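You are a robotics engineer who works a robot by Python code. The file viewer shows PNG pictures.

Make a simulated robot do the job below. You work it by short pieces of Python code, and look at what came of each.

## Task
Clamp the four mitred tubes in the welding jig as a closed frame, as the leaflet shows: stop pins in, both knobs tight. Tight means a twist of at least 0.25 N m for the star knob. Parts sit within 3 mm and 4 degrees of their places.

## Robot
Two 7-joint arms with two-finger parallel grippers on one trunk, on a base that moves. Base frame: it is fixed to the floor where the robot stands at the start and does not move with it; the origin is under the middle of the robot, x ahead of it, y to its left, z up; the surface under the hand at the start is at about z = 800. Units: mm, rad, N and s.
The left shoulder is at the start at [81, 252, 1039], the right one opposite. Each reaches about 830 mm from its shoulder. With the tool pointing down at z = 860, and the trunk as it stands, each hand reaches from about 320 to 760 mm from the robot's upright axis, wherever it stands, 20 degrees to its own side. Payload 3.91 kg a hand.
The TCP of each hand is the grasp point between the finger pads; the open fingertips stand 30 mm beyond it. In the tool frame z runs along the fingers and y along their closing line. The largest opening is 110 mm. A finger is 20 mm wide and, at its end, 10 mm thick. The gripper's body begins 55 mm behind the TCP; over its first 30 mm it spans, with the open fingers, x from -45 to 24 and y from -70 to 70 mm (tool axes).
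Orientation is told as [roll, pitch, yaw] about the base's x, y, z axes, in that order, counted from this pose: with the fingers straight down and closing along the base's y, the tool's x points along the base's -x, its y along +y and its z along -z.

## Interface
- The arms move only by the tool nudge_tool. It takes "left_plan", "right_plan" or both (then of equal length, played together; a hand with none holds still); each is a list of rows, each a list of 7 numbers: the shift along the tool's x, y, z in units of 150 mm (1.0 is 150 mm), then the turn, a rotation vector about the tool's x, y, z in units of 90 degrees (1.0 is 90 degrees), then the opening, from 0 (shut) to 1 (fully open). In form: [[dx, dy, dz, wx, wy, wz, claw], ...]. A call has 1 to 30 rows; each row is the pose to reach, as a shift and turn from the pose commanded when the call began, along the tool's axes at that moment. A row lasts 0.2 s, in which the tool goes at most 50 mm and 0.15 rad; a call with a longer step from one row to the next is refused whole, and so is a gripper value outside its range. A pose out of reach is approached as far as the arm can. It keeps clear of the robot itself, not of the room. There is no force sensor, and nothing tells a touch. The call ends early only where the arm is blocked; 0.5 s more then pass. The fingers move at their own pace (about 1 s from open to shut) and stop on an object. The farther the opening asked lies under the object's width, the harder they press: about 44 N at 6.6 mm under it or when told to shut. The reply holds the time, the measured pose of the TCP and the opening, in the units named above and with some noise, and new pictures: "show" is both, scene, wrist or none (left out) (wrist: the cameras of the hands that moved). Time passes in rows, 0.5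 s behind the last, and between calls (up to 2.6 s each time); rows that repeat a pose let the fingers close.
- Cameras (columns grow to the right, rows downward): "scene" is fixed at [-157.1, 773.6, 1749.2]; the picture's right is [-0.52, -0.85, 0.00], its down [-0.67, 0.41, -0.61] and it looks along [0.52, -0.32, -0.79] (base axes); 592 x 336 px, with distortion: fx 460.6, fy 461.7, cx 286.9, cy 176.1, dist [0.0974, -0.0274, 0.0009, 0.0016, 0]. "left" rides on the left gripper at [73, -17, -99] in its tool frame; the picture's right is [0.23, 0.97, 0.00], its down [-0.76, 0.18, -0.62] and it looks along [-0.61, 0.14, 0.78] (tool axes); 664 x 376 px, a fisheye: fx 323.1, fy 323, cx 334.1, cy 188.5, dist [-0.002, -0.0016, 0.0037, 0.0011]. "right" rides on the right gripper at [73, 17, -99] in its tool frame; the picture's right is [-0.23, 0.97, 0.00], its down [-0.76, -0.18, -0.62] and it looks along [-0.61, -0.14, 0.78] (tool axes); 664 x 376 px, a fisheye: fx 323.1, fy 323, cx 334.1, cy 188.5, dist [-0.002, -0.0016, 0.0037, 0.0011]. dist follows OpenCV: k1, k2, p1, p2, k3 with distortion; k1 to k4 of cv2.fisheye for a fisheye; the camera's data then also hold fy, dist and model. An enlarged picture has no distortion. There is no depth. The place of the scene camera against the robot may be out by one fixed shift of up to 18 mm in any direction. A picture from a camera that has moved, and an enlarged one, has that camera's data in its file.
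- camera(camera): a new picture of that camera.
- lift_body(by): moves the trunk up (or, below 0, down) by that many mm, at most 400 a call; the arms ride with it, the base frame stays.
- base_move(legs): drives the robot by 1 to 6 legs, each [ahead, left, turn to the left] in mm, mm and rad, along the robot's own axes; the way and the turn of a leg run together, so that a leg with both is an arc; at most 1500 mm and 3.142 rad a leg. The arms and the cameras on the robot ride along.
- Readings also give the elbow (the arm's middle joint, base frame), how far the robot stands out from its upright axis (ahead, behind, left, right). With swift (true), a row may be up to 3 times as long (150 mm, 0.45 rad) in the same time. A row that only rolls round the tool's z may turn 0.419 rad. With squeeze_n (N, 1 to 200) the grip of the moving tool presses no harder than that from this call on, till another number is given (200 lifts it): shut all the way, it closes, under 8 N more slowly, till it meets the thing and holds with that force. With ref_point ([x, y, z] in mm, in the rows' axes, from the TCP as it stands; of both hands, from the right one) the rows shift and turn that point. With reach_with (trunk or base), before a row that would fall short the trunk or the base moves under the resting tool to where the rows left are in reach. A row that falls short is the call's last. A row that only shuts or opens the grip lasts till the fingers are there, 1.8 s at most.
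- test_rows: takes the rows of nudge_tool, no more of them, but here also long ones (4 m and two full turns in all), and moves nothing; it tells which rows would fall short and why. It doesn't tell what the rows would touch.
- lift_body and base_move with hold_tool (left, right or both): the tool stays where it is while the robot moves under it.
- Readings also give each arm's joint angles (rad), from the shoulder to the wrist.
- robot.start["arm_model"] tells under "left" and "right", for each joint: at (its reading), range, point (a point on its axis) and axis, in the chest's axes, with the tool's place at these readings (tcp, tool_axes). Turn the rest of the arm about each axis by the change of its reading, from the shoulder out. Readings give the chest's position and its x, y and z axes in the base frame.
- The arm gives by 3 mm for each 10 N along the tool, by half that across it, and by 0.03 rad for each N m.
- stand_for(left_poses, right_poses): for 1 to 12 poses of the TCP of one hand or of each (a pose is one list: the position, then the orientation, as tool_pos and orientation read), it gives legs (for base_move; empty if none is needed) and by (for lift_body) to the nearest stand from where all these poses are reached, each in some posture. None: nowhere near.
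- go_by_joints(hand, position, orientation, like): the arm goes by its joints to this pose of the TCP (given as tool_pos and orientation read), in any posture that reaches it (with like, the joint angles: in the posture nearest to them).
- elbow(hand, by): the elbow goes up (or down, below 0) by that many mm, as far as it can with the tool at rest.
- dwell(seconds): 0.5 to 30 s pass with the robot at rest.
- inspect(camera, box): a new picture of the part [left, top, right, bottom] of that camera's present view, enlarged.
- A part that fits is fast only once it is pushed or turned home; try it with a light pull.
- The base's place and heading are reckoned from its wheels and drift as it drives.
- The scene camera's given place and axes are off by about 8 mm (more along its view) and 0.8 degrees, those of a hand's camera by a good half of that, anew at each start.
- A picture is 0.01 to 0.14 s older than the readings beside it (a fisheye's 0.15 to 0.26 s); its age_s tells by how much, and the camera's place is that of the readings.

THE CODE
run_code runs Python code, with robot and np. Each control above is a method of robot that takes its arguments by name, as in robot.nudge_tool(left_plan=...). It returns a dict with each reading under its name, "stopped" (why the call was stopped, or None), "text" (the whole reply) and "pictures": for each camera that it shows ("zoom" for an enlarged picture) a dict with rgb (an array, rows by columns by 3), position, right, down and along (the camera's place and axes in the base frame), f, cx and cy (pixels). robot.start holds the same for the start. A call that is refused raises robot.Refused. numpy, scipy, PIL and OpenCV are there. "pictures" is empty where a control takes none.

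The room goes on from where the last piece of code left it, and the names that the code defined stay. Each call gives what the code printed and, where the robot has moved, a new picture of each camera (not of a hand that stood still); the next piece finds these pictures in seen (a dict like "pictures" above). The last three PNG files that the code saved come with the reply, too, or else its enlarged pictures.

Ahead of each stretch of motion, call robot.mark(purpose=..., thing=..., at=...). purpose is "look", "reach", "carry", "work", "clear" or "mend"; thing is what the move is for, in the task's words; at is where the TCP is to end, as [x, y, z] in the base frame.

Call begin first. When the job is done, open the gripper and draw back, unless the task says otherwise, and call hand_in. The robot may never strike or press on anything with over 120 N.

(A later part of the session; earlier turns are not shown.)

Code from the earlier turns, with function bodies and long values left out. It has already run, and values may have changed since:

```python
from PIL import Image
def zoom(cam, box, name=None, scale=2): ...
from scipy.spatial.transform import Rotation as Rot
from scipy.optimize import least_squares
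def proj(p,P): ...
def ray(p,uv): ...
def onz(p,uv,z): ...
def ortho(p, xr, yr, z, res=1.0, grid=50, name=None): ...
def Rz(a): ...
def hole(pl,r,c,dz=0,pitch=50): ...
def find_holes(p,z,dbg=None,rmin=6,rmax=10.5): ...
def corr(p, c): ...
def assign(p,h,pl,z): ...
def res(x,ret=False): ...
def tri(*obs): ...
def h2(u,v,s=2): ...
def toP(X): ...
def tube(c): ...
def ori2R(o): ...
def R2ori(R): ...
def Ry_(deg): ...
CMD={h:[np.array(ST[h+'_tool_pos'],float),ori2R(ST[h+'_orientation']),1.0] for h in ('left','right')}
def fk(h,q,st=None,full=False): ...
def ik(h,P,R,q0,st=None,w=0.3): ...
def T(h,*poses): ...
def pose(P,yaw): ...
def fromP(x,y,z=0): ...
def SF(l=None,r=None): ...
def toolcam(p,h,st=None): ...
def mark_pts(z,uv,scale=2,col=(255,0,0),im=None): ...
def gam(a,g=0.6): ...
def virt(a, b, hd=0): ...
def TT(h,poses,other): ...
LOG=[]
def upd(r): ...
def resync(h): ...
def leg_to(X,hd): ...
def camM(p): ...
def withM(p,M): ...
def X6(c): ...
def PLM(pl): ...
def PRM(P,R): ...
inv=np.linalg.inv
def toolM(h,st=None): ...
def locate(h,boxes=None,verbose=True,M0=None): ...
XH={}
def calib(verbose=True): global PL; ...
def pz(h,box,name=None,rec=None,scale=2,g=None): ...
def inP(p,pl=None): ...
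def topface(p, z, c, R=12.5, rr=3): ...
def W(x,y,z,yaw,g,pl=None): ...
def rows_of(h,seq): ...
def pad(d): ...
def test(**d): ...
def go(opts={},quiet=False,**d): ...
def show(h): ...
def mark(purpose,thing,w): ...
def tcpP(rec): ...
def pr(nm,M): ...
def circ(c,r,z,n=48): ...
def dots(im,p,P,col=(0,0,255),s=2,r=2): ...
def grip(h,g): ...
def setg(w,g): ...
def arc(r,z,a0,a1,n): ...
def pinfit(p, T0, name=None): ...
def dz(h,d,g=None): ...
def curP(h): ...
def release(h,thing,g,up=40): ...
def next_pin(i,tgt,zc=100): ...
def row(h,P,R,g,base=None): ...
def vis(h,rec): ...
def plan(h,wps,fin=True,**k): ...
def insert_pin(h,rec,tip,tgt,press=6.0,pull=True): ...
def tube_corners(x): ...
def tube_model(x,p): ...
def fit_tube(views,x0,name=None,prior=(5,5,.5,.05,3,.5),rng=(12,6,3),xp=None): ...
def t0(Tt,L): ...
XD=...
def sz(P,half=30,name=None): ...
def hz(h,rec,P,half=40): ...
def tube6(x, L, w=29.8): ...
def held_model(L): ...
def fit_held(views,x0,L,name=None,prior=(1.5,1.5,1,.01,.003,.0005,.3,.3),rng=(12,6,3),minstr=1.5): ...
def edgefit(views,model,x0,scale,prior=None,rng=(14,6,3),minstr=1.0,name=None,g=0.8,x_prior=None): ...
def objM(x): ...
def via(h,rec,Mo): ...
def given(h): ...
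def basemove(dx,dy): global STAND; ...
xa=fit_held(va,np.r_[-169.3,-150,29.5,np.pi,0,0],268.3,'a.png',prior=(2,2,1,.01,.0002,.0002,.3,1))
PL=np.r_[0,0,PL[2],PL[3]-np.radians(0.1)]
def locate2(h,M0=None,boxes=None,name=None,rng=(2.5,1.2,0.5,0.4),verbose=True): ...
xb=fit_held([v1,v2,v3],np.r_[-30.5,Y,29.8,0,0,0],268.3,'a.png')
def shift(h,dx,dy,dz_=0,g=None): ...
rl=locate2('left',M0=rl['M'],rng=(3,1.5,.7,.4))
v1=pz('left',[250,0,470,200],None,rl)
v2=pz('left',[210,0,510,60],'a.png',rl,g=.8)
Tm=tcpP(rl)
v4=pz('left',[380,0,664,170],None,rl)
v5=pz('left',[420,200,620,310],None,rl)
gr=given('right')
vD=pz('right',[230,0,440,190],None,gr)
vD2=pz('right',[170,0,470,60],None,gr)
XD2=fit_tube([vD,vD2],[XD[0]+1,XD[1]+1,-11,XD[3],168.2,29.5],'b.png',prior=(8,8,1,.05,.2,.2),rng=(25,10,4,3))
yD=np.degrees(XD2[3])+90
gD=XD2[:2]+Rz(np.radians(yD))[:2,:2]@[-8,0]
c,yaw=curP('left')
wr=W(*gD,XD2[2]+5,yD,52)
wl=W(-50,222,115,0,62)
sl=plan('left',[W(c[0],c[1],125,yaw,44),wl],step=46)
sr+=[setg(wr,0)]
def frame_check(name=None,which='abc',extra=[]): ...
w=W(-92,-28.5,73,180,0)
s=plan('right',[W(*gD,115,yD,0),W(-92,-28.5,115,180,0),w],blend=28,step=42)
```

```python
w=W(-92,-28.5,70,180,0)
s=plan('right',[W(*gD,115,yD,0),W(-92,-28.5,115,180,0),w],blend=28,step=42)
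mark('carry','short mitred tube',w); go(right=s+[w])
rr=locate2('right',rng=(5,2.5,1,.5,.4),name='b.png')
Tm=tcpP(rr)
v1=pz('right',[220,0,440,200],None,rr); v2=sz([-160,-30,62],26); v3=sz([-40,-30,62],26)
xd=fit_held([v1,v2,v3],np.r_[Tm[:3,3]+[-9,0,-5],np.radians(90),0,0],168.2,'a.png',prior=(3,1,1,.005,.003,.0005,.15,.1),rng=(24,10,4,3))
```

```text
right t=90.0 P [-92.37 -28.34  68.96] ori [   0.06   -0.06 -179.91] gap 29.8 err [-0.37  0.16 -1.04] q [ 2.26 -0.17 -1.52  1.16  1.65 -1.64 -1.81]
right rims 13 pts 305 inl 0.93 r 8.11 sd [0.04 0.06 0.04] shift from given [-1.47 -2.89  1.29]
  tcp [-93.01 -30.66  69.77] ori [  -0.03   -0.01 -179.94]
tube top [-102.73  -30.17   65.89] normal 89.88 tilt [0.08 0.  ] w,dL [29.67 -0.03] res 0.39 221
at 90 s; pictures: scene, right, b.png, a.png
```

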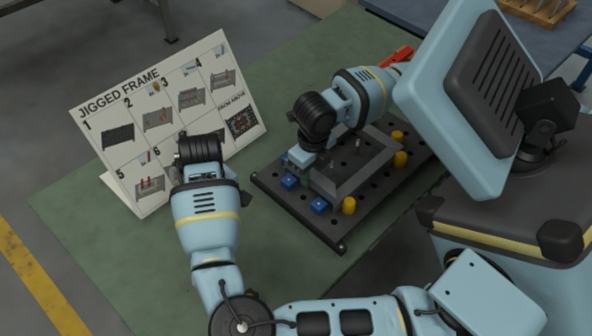

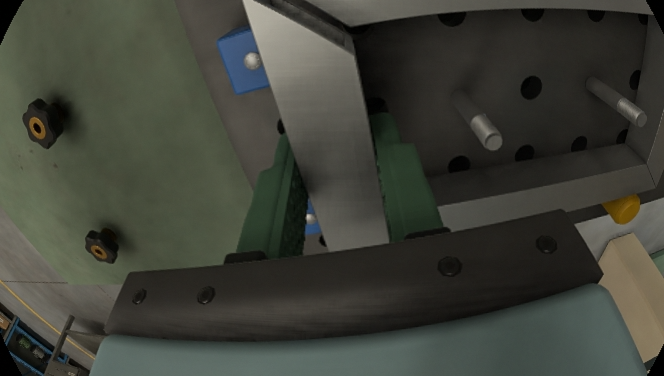

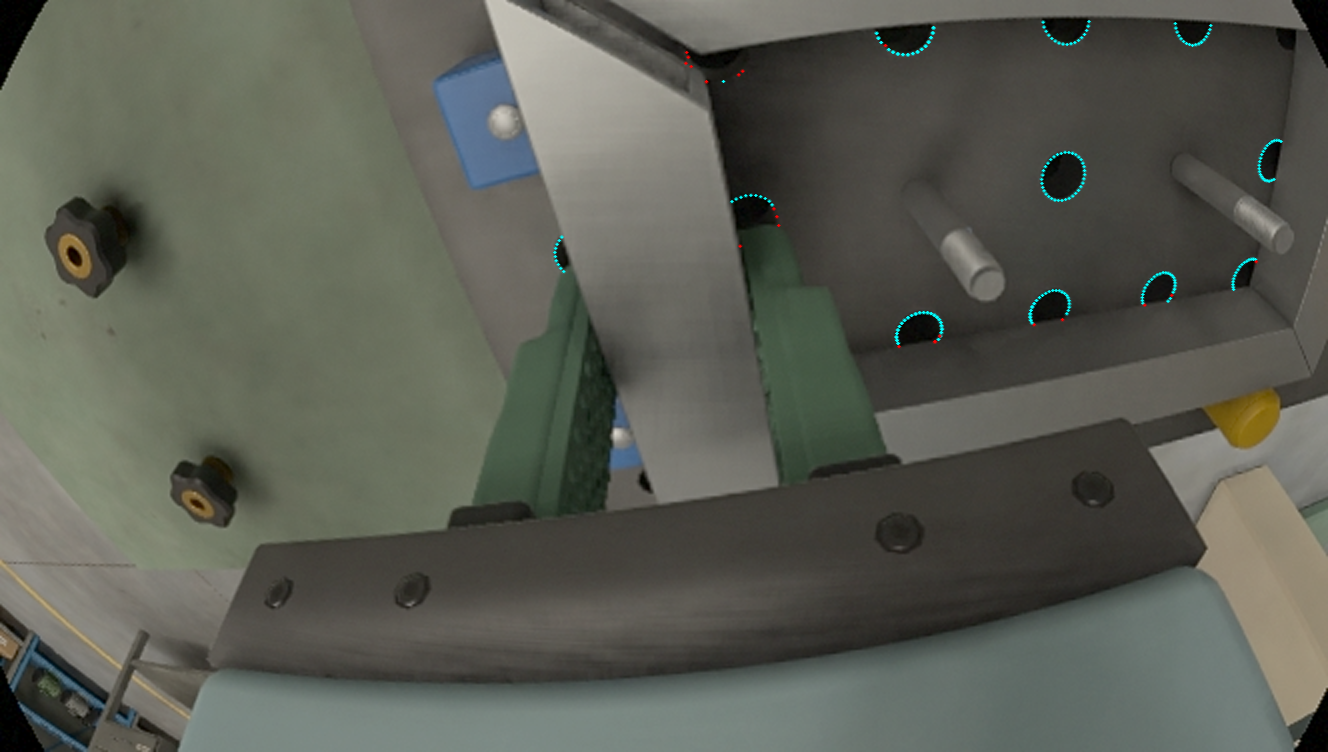

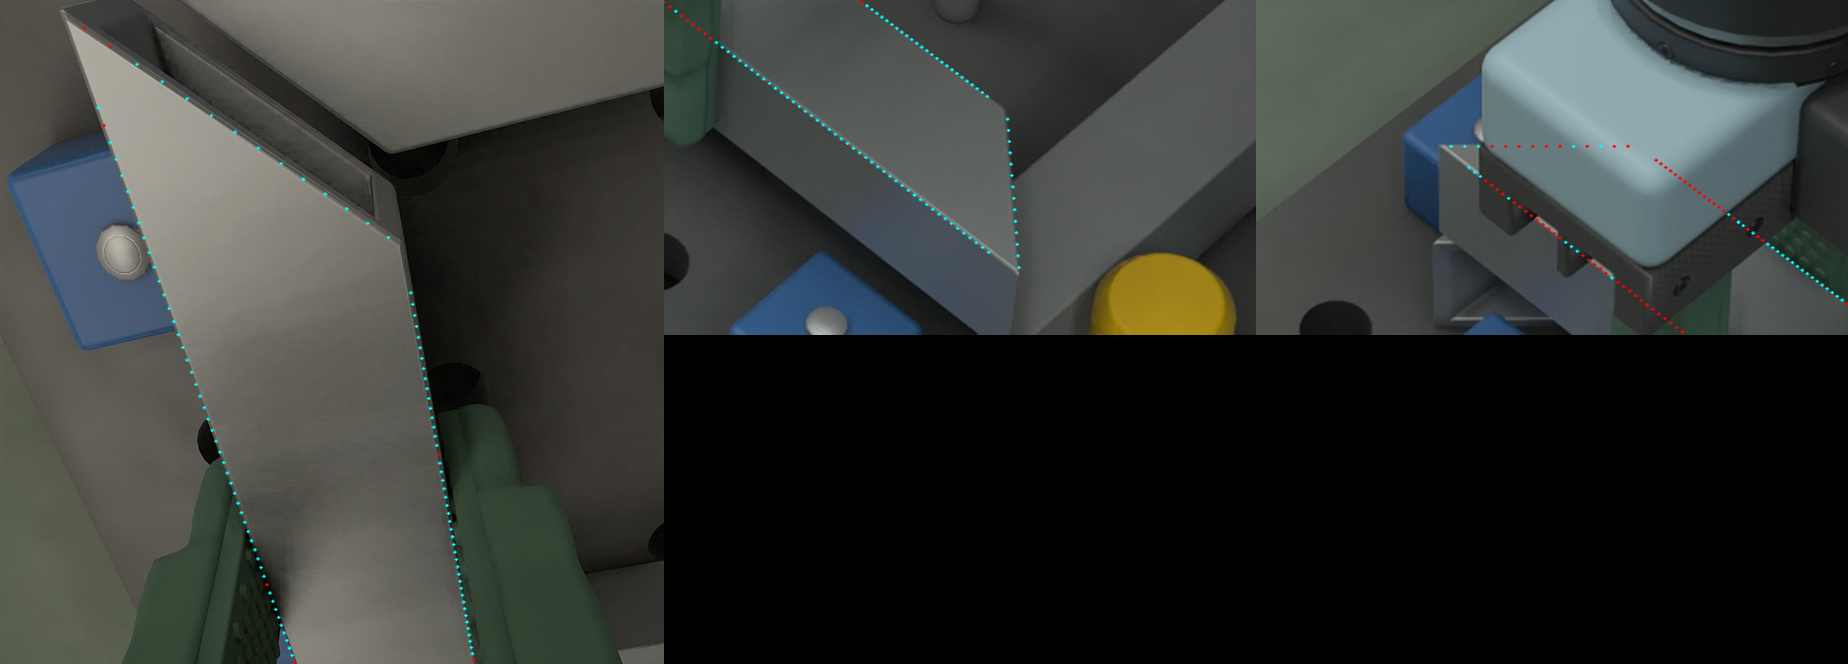

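```python
f=via('right',rr,objM(xd)); X=-99.6
s=[f(X,-28.3,63,90),f(X,-28.3,58.5,90),f(X,-29.8,56.5,90),f(X,-30.9,55.6,90),f(X,-30.9,51,90),f(X,-30.9,43,90),f(X,-30.9,35,90),f(X,-30.9,30,90),f(X,-30.9,28.7,90),f(X,-30.9,28.6,90)]
mark('carry','short mitred tube',s[-1]); go(right=s)
r0=rr
rr=locate2('right',M0=tcpP(r0)@X6([-3,-0.7,36,0,0,0])@XH['right'],rng=(4,2,1,.5,.4))
Mo=tcpP(rr)@inv(inv(objM(xd))@tcpP(r0)); print('by grip',Mo[:3,3])
v1=pz('right',[220,0,440,200],None,rr); v2=sz([-160,-30,28],26); v3=sz([-40,-30,28],26)
xd2=fit_held([v1,v2,v3],np.r_[Mo[:3,3],np.radians(90),0,0],168.2,'a.png',prior=(1,1,1,.005,.003,.0005,.15,.1),rng=(6,3))
```

```text
right t=92.1 P [-89.33 -28.53  48.46] ori [  -0.34    0.69 -179.86] gap 29.3 err [ 0.56  2.84 15.97] q [ 2.22 -0.17 -1.53  1.16  1.61 -1.61 -1.82]
few 1
Traceback (most recent call last):
  File "code58", line 7, in <module>
    Mo=tcpP(rr)@inv(inv(objM(xd))@tcpP(r0)); print('by grip',Mo[:3,3])
       ~~~~^^^^
  File "code21", line 2, in tcpP
    def tcpP(rec): return rec['M']@inv(XH[rec['h']])
                          ~~~^^^^^
TypeError: 'NoneType' object is not subscriptable
at 92 s; pictures: scene, right, 432_zoom.png, 433_zoom.png, 434_zoom.png
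```

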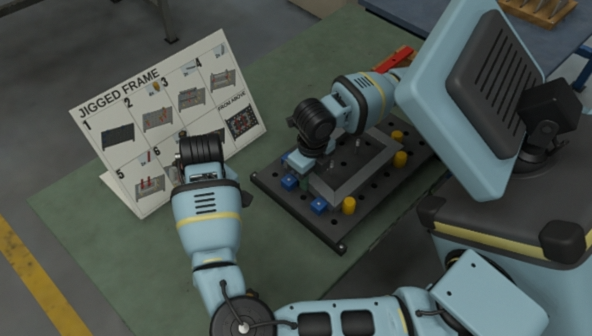

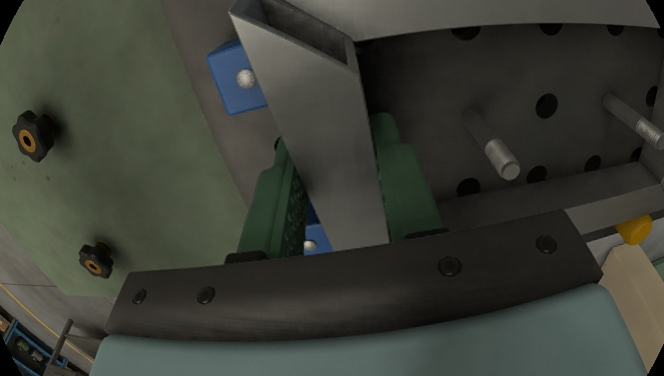

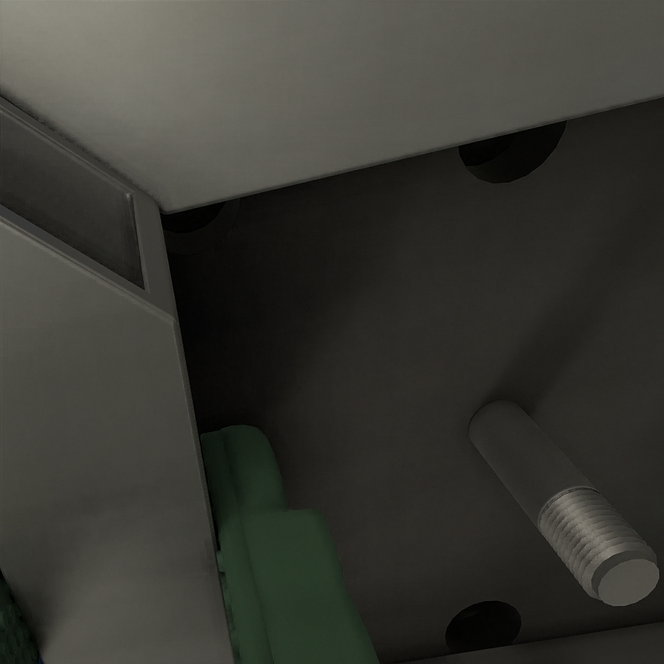

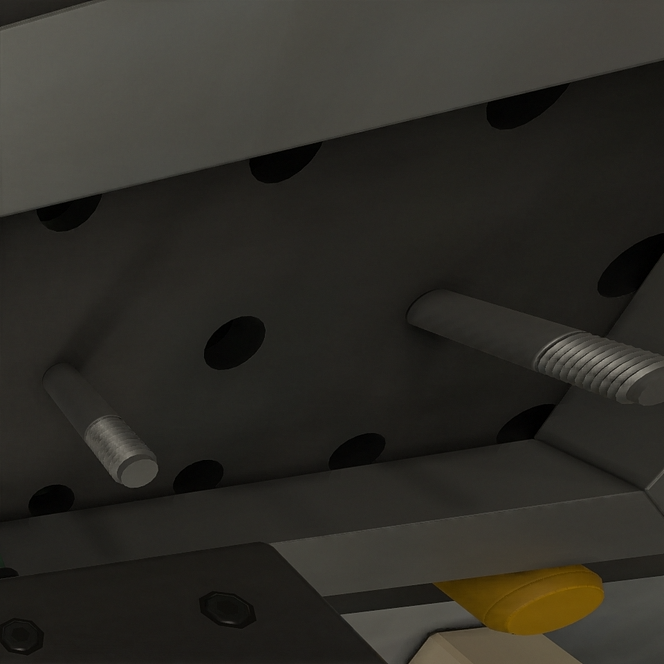

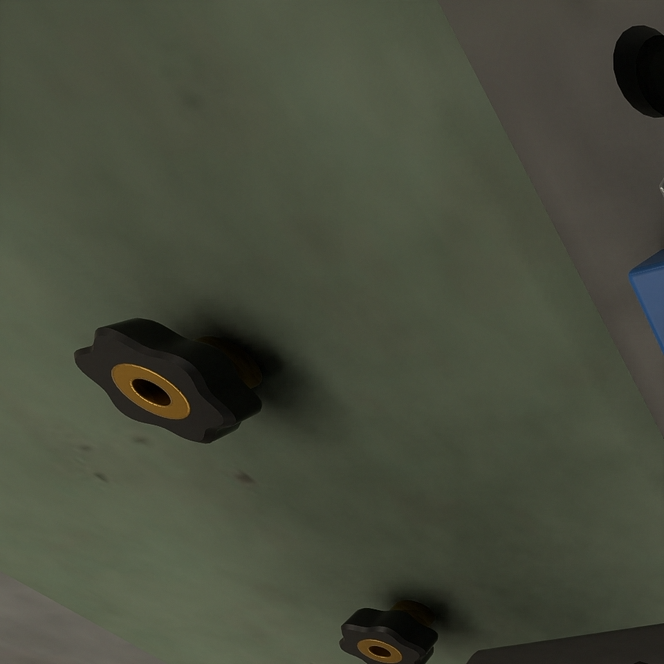

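```python
print(LOG[-1]['text'][:200])
gr=given('right'); M0=gr['M'].copy(); M0[:3,3]+=[-1,-2.5,0.5]
rr=locate2('right',M0=M0,rng=(4,2,1,.5,.4))
Tm=tcpP(rr)
v1=pz('right',[220,0,440,200],None,rr); v2=sz([-160,-30,45],26,'b.png'); v3=sz([-45,-20,35],26,'c.png')
xd2=fit_held([v1,v2,v3],np.r_[-99.6,-30,54,np.radians(90),0,0],168.2,'a.png',prior=(2,2,3,.01,.03,.01,.15,.1),rng=(24,12,6,3))
print(Tm[:3,:3].T@(xd2[:3]-Tm[:3,3]))
```

```text
clock: 92.1
left_tool_pos: [358.1, 614.8, 956.3]
left_orientation: [0.001, -0.008, 0.23]
left_finger_gap: 61.5
left_joint angles: [2.302, 1.014, -1.464, 1.597, 1.655, -1.796, 0.607]
left_elbow: [71.2,
right rims 11 pts 271 inl 0.97 r 8.12 sd [0.03 0.05 0.03] shift from given [-1.59 -3.53  3.03]
  tcp [-90.49 -30.37  51.44] ori [  -0.17    0.96 -179.78]
tube top [-102.32  -30.02   47.75] normal 89.90 tilt [-11.97  -0.08] w,dL [29.63 -0.01] res 0.42 236
[-11.89  -0.38   3.49]
at 92 s; pictures: b.png, c.png, a.png
```

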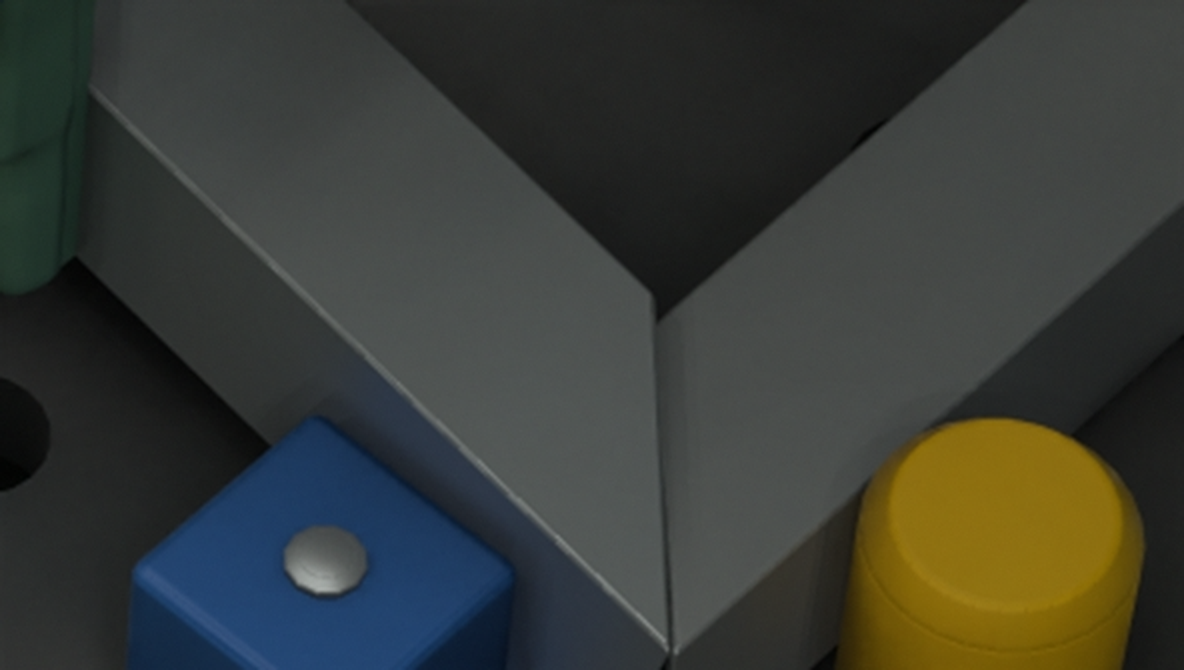

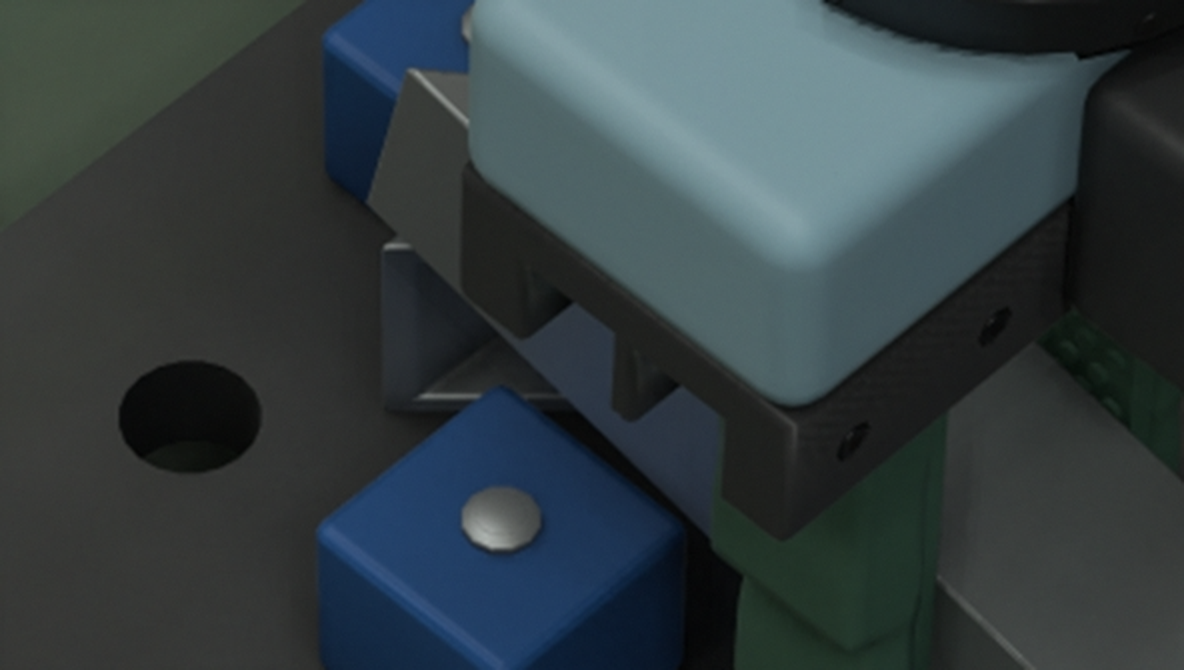

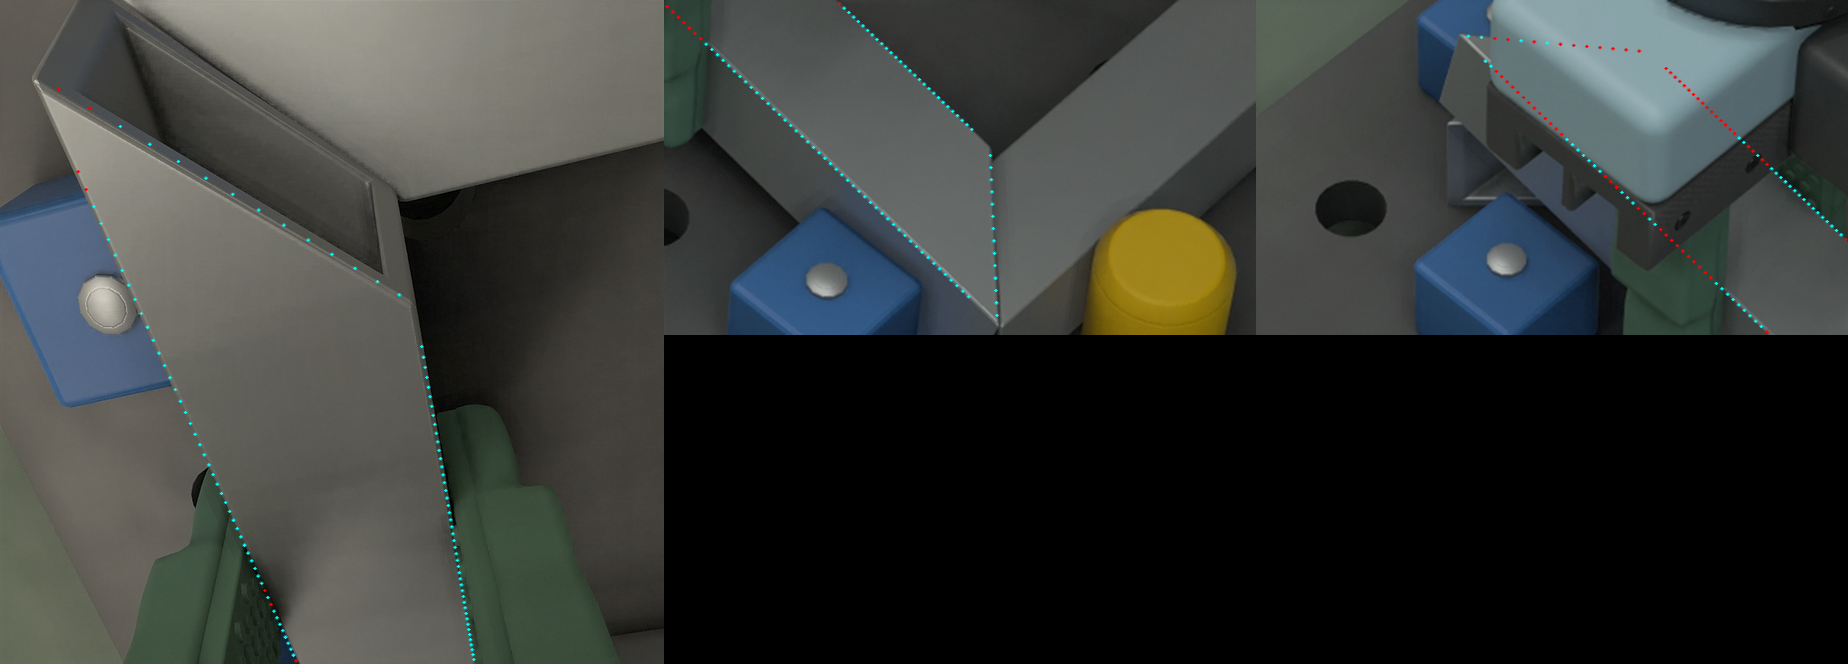

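```python
def via_nv(h,G):
    def f(x,y,z,a,tilt=0,g=0):
        M=PLM(PL)@objM([x,y,z,np.radians(a),np.radians(tilt),0])@G; return (M[:3,3],M[:3,:3],g/110)
    return f
Tn=tcpP(rr).copy(); Tn[2,3]-=1.5
G=inv(objM(xd2))@Tn; f=via_nv('right',G)
s=[dz('right',12),dz('right',22),f(-102,-30.3,56,90,-10),f(-100.5,-30,62,90,-5),f(-99.6,-29.3,67,90,0),f(-99.6,-29,67.5,90,0)]
s+=[s[-1]]
print(test(right=s+[f(-99.6,-31,30,90,0)]))
mark('mend','short mitred tube',s[-1]); go(right=s)
gr=given('right'); M0=gr['M'].copy(); M0[:3,3]+=[-1,-2.5,0.5]
rr=locate2('right',M0=M0,rng=(4,2,1,.5,.4)); Mo=tcpP(rr)@inv(G); print(Mo[:3,3])
v1=pz('right',[220,0,440,200],None,rr); v2=sz([-160,-30,62],26); v3=sz([-45,-30,62],26)
xd=fit_held([v1,v2,v3],np.r_[Mo[:3,3],np.radians(90),0,0],168.2,'a.png',prior=(2,1,2,.005,.02,.002,.15,.1),rng=(24,12,6,3))
FR=frame_check('b.png')
```

```text
every row is in reach
right t=93.8 P [-86.83 -28.39  64.46] ori [  -0.46  -10.6  -179.8 ] gap 29.9 err [ 0.74  0.94 -2.72] q [ 2.21 -0.23 -1.48  0.94  1.74 -1.74 -1.96]
right rims 8 pts 234 inl 0.92 r 8.09 sd [0.05 0.07 0.06] shift from given [-0.48 -3.14 -0.32]
  tcp [-86.88 -29.75  65.03] ori [  -0.56  -10.72 -179.7 ]
[-98.91 -29.41  65.29]
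tube top [-97.85 -29.35  65.34] normal 90.03 tilt [-0.86  0.01] w,dL [29.55  0.  ] res 0.28 214
a tube top [-170.32 -150.03   29.7 ] normal 180.08 tilt [0. 0.] w,dL [29.65  0.01] res 0.25 243
b tube top [ -29.21 -148.33   29.7 ] normal -0.74 tilt [0. 0.] w,dL [29.59  0.  ] res 0.62 134
c tube top [-100.47 -268.37   29.7 ] normal -89.68 tilt [-0. -0.] w,dL [29.76 -0.  ] res 0.26 294
at 94 s; pictures: scene, right, a.png, b.png
```

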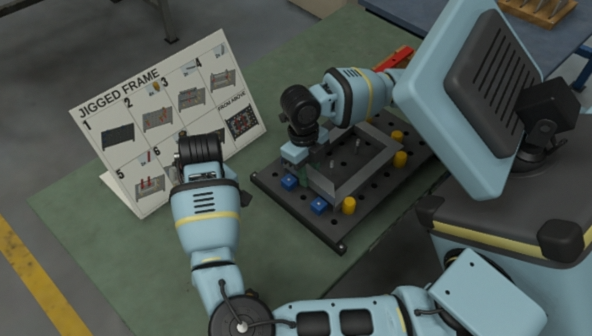

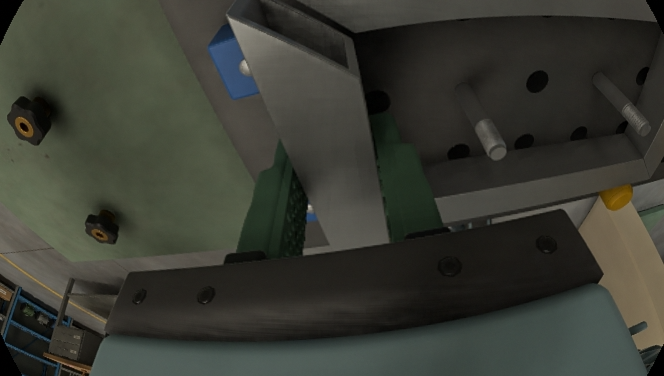

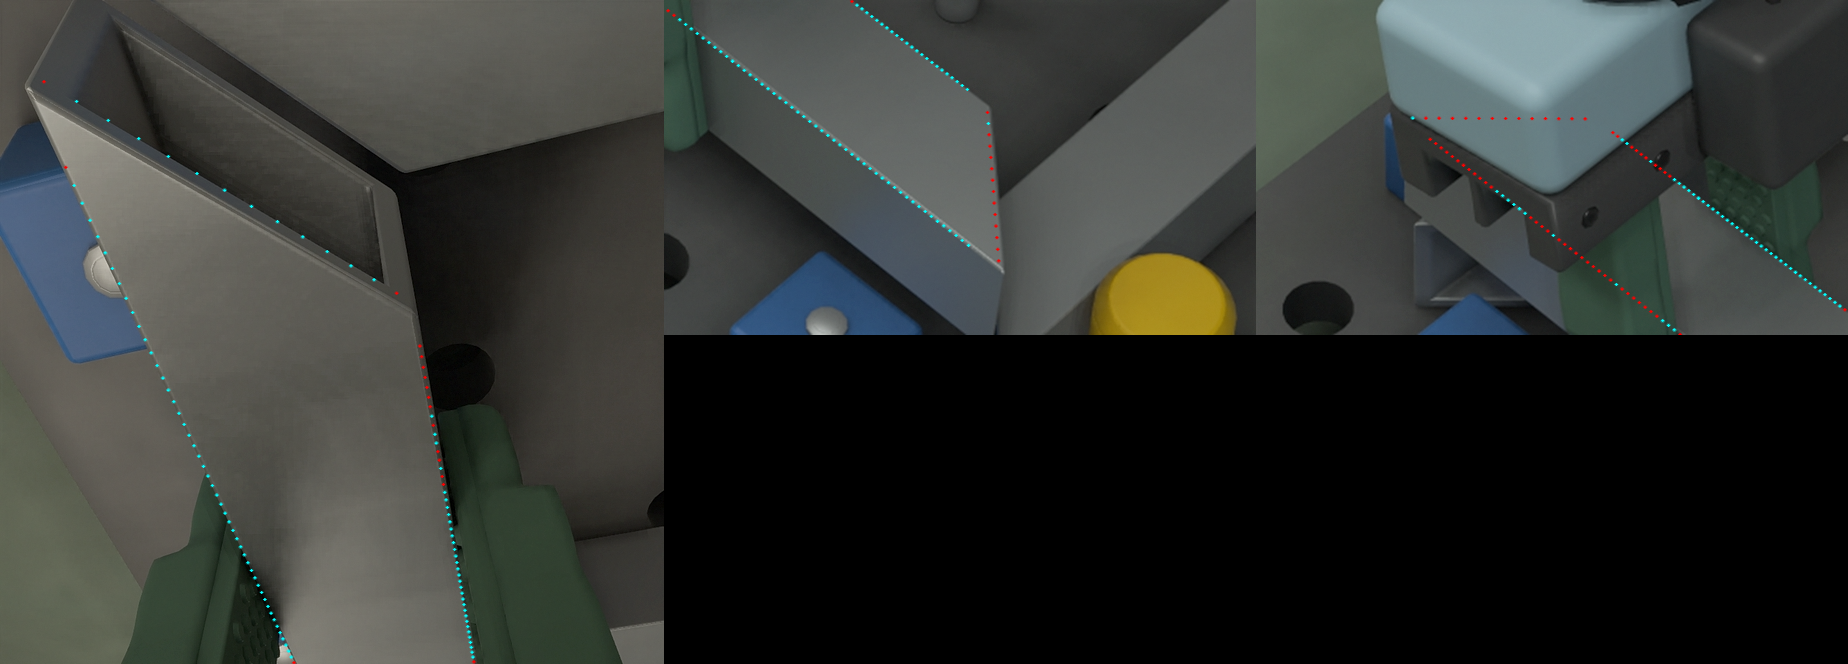

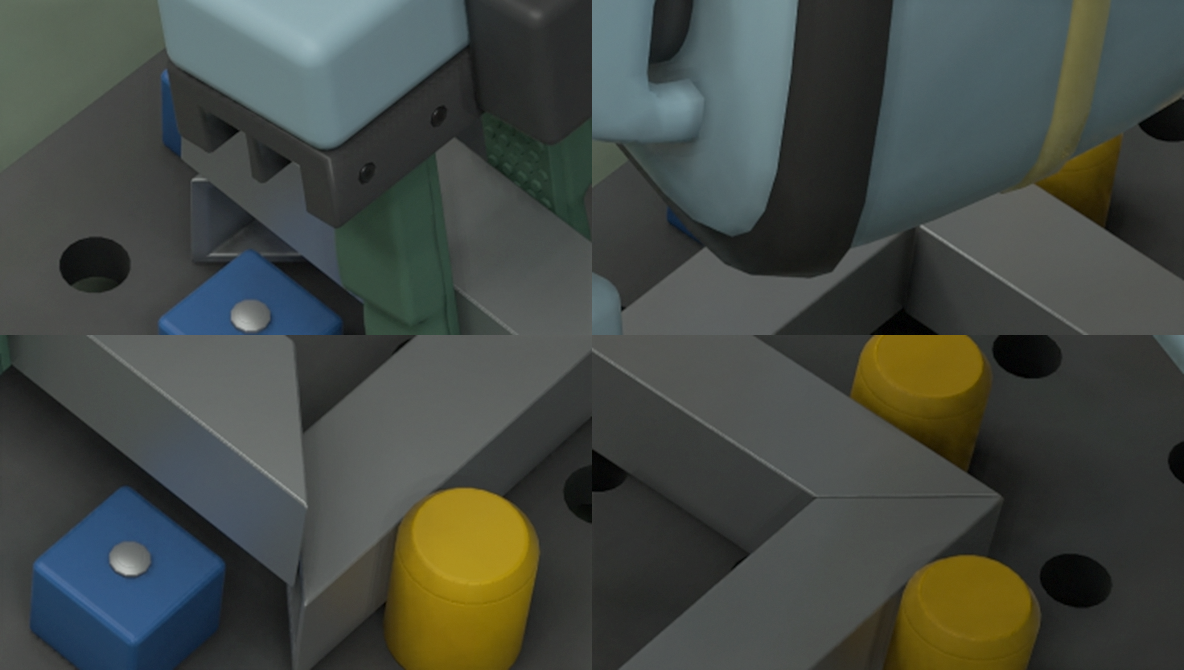

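```python
def cornerfit(obs,x0,L):
    def f(x):
        C=tube6(x,L,29.65); return np.r_[np.concatenate([(proj(p,C[i])[0]-uv)/p['f']*np.linalg.norm(C[i]-p['position'])/0.2 for p,i,uv in obs]),x[5]/.005]
    s=least_squares(f,x0[:6],x_scale=[1,1,1,.01,.01,.01]); print(s.x[:3],np.degrees(s.x[3:]),s.fun*.2); return s.x
print(tube6(xd,168.2))
xk=cornerfit([(v1,1,(27,88)),(v1,2,(415,314)),(v1,6,(397,193)),(v2,0,(339,272)),(v2,3,(326,108))],xd,167.9)
xd=fit_held([v1,v2],xk,168.2,'a.png',prior=(1,1,1,.005,.02,.002,.15,.1),rng=(3,2))
vb=pz('right',[240,0,540,60],'b.png',rr,g=.8)
xb_=fit_held([vb],np.r_[-30.08,-149.71,29.7,0,0,0],268.3,None,prior=(1,1,.05,.001,.0002,.0002,.1,.1),rng=(6,3))
```

```text
[[-181.85  -14.5    64.08]
 [ -13.87  -14.41   66.59]
 [ -43.65  -44.22   66.15]
 [-152.04  -44.28   64.53]
 [-181.4   -14.5    34.09]
 [ -13.42  -14.41   36.6 ]
 [ -43.2   -44.23   36.15]
 [-151.59  -44.28   34.54]]
[-99.2  -29.4   65.28] [90.02 -0.99 -0.  ] [ 0.07 -0.17  0.02  0.18 -0.19 -0.03  0.01  0.19  0.11 -0.2  -0.  ]
tube top [-99.06 -29.35  65.29] normal 90.04 tilt [-0.84  0.01] w,dL [29.54 -0.01] res 0.22 159
tube top [ -29.94 -149.92   29.71] normal -0.01 tilt [0. 0.] w,dL [29.69 -0.  ] res 0.30 69
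at 94 s; pictures: a.png, b.png
```

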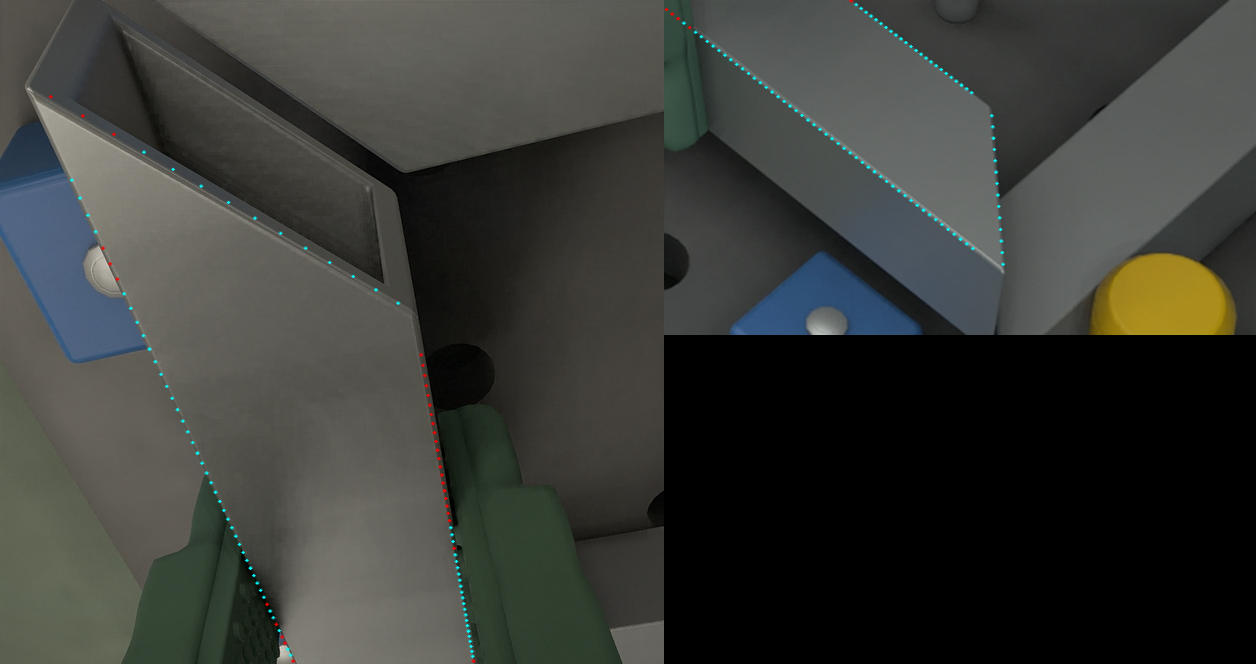

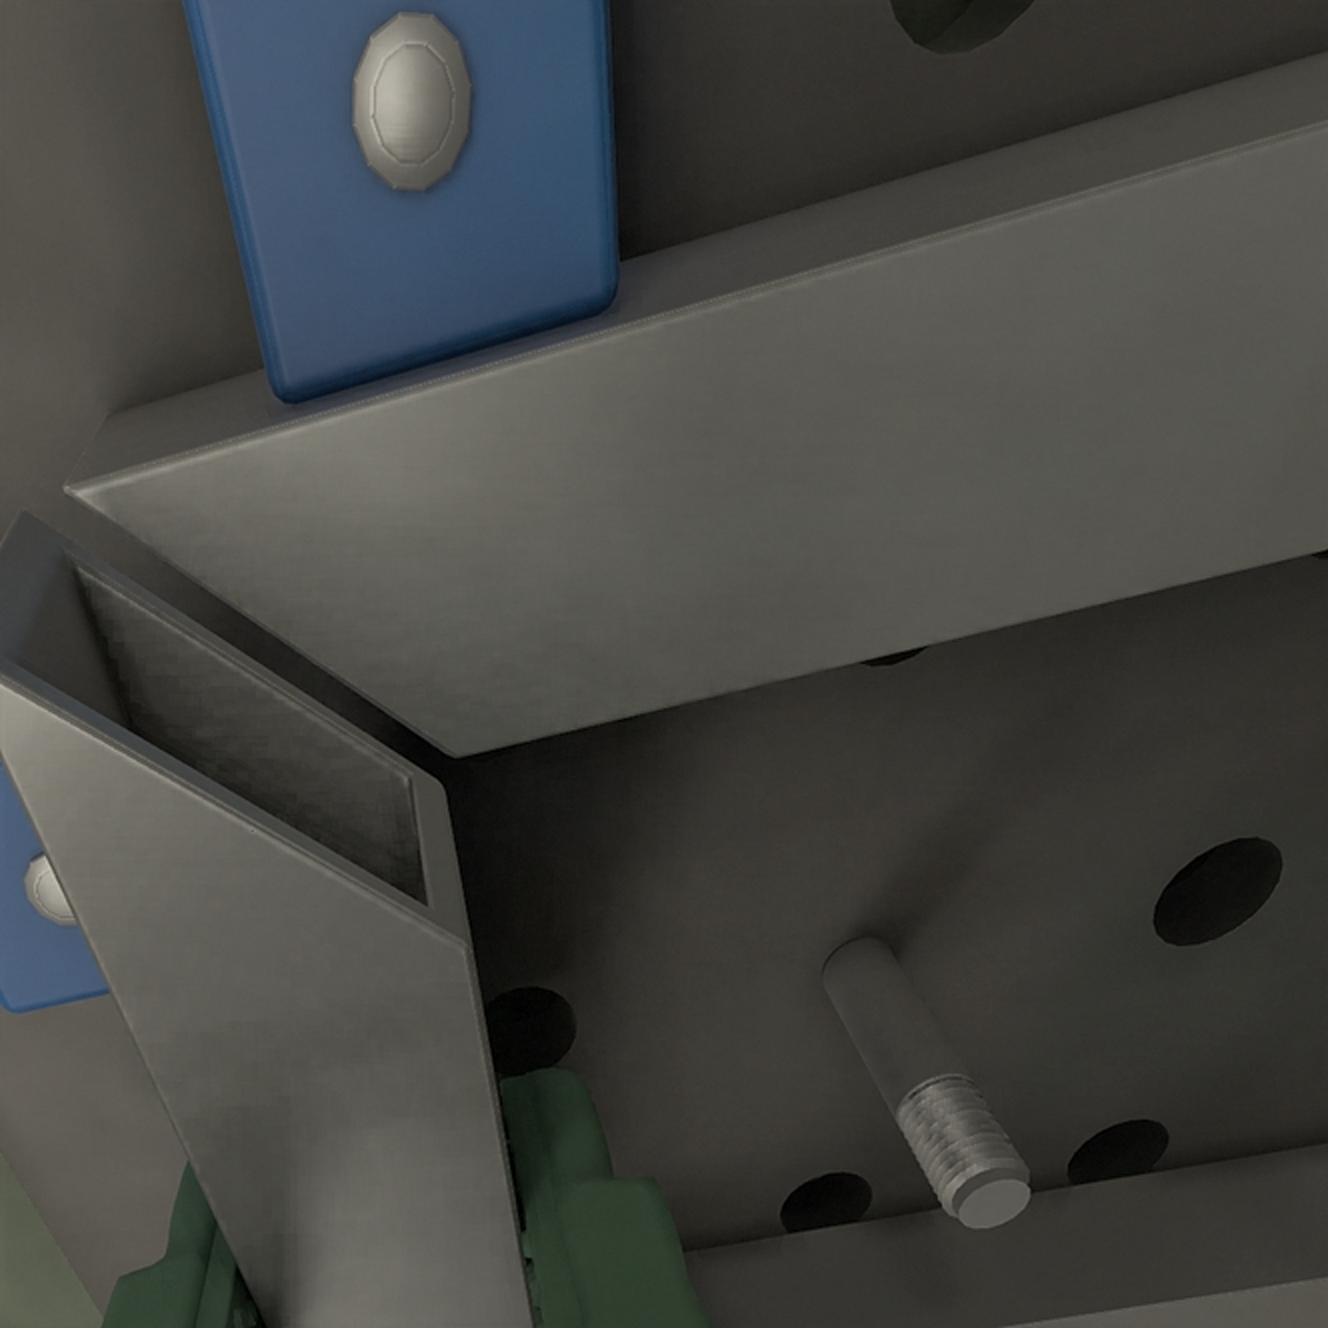

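```python
xd[4]=np.radians(-0.9); r0=rr
f=via('right',rr,objM(xd)); X=-100.2
s=[f(X,-29.3,61.5,90),f(X,-29.5,58,90),f(X,-31.2,56.5,90),f(X,-31.5,56.3,90)]; s+=[s[-1]]
mark('mend','short mitred tube',s[-1]); go(right=s)
def trackD():
    gr=given('right'); M0=gr['M'].copy(); M0[:3,3]+=[-0.8,-2.8,0]
    rec=locate2('right',M0=M0,rng=(4,2,1,.5,.4))
    Mo=tcpP(rec)@inv(inv(objM(xd))@tcpP(r0)); e=Rot.from_matrix(Mo[:3,:3]).as_euler('ZXY'); print('by grip',Mo[:3,3],np.degrees(e))
    v1=pz('right',[220,0,440,200],None,rec); v2=sz([-160,-30,Mo[2,3]-5],26)
    x=fit_held([v1,v2],np.r_[Mo[:3,3],e[0],e[1],0],168.2,'a.png',prior=(1,1,1,.005,.02,.002,.15,.1),rng=(3,2))
    return rec,x
rr,xd3=trackD()
```

```text
right t=95.6 P [-86.89 -29.09  55.66] ori [  -0.29  -11.46 -179.57] gap 29.9 err [ 1.13  2.82 -0.19] q [ 2.17 -0.23 -1.44  0.93  1.7  -1.76 -1.96]
right rims 9 pts 233 inl 0.94 r 8.09 sd [0.04 0.07 0.04] shift from given [-0.59 -2.36  0.31]
  tcp [-87.63 -31.16  56.99] ori [  -0.38  -11.59 -179.65]
by grip [-99.8  -30.77  57.43] [90.13 -0.04  0.2 ]
tube top [-99.92 -30.7   56.98] normal 90.20 tilt [-0.04  0.01] w,dL [29.59 -0.01] res 0.25 174
at 96 s; pictures: scene, right, a.png
```

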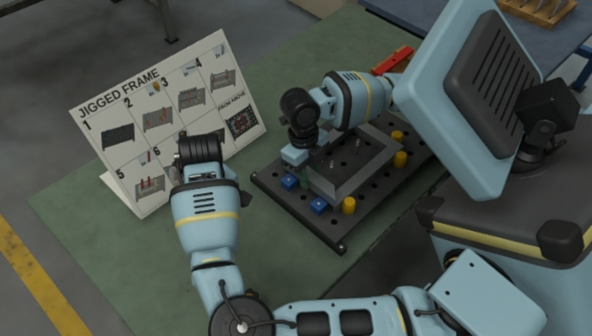

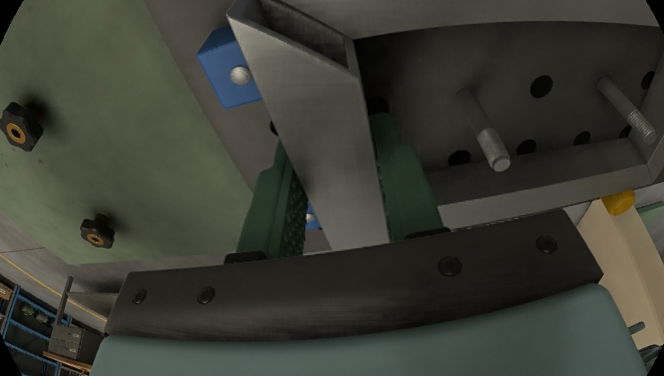

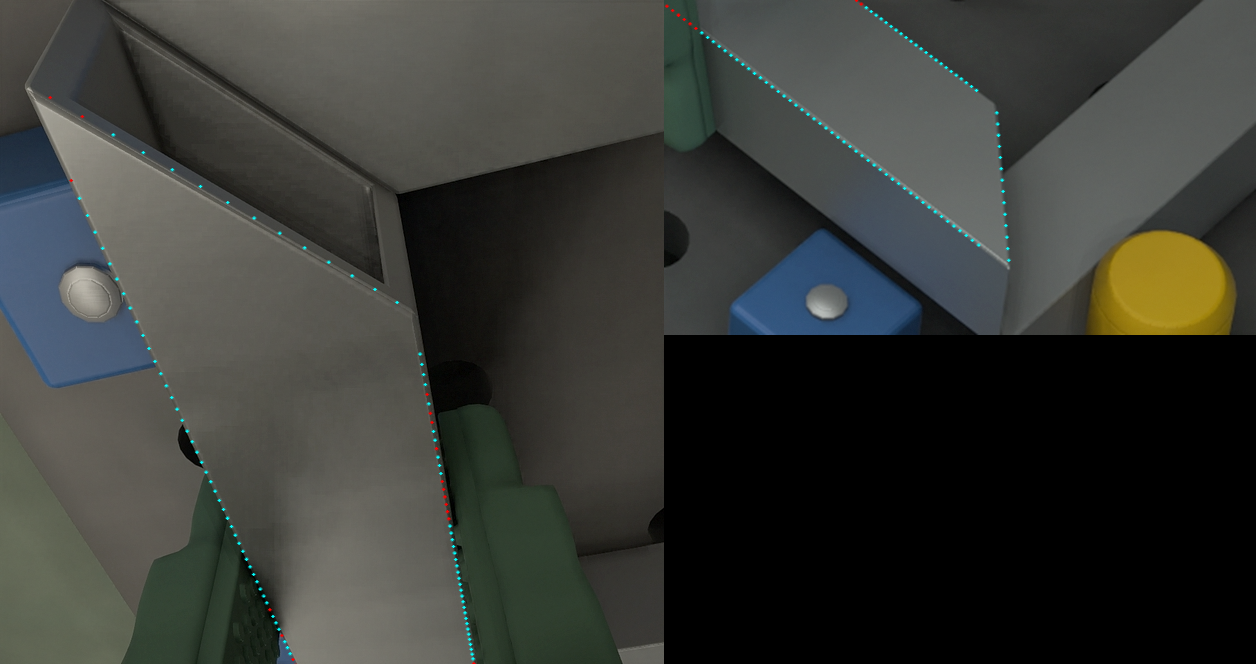

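```python
s=[f(X-.2,-32.0,55.5,89.85),f(X-.2,-32.0,52.5,89.85),f(X-.2,-31.9,49,89.85),f(X-.2,-31.9,48,89.85)]; s+=[s[-1]]
mark('mend','short mitred tube',s[-1]); go(right=s)
rr,xd3=trackD()
if xd3[2]<50.5 and abs(xd3[4])<0.015:
    s=[f(X-.2,-31.7,42,89.85),f(X-.2,-31.7,35.5,89.85),f(X-.2,-31.7,31.8,89.85),f(X-.2,-31.7,31.2,89.85)]; s+=[s[-1]]
    mark('carry','short mitred tube',s[-1]); go(right=s)
    rr,xd3=trackD()
```

```text
right t=96.7 P [-85.94 -29.83  46.06] ori [  -0.23  -11.92 -179.63] gap 29.9 err [ 2.29  2.52 -1.49] q [ 2.16 -0.23 -1.45  0.93  1.69 -1.75 -1.97]
right rims 10 pts 220 inl 0.94 r 8.10 sd [0.04 0.06 0.04] shift from given [-1.42 -3.4   2.08]
  tcp [-87.62 -31.5   48.5 ] ori [  -0.58  -11.64 -179.67]
by grip [-99.79 -31.1   48.95] [90.06  0.02 -0.  ]
tube top [-99.88 -30.96  48.05] normal 90.20 tilt [-0.01 -0.  ] w,dL [29.66 -0.03] res 0.28 184
right t=97.8 P [-87.03 -29.68  31.76] ori [  -0.29  -12.03 -179.86] gap 29.9 err [1.2  2.47 1.01] q [ 2.13 -0.23 -1.45  0.93  1.67 -1.73 -1.97]
right rims 7 pts 195 inl 0.92 r 8.10 sd [0.04 0.06 0.03] shift from given [-1.31 -1.48  0.35]
  tcp [-87.58 -31.55  32.45] ori [  -0.25  -11.87 -179.86]
by grip [-99.75 -31.12  32.95] [89.94  0.25  0.33]
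tube top [-99.55 -31.17  32.94] normal 90.18 tilt [0.19 0.03] w,dL [29.46 -0.03] res 0.23 184
at 98 s; pictures: scene, right, a.png
```

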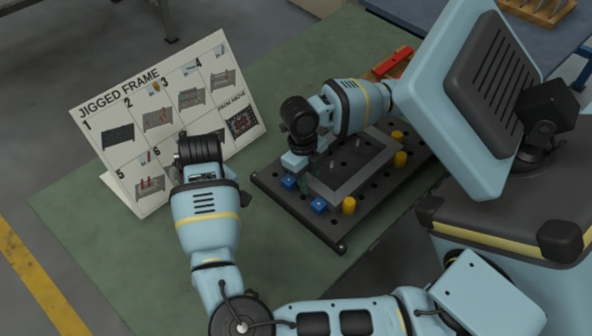

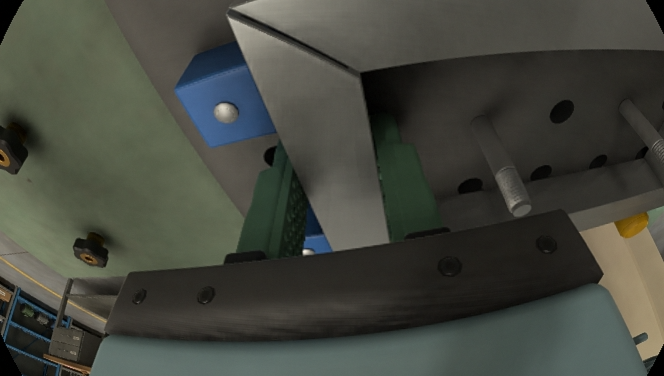

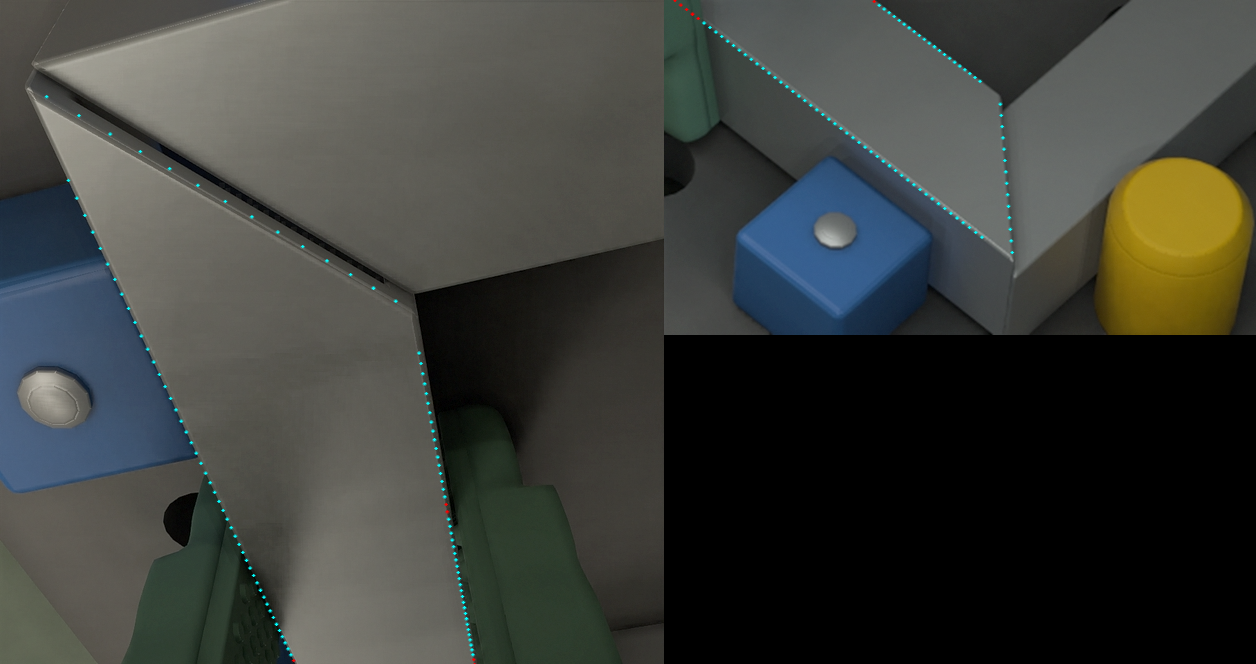

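```python
w=dz('right',1.0,44); mark('clear','short mitred tube',w); go(right=[grip('right',44),w])
gr=given('right'); rr=locate2('right',M0=rr['M'],rng=(3,1.5,.7,.4))
v1=pz('right',[200,0,420,200],None,rr); v2=sz([-160,-30,25],26)
xd4=fit_held([v1,v2],np.r_[-99.8,-31.1,29.8,np.radians(90),0,0],168.2,'a.png',prior=(1,1,2,.005,.02,.002,.15,.1),rng=(12,5,2))
```

```text
right t=98.8 P [-86.88 -29.92  31.36] ori [  -0.17  -12.03 -179.91] gap 43.7 err [ 1.35  2.23 -0.39] q [ 2.13 -0.23 -1.45  0.93  1.67 -1.74 -1.97]
right rims 8 pts 212 inl 0.89 r 8.09 sd [0.04 0.06 0.04] shift from given [-1.38 -0.82  0.65]
  tcp [-86.81 -32.04  32.47] ori [  -0.21  -11.9  -179.89]
tube top [-98.25 -30.78  29.73] normal 89.97 tilt [-0.53 -0.02] w,dL [29.95  0.01] res 0.44 184
at 99 s; pictures: scene, right, a.png
```

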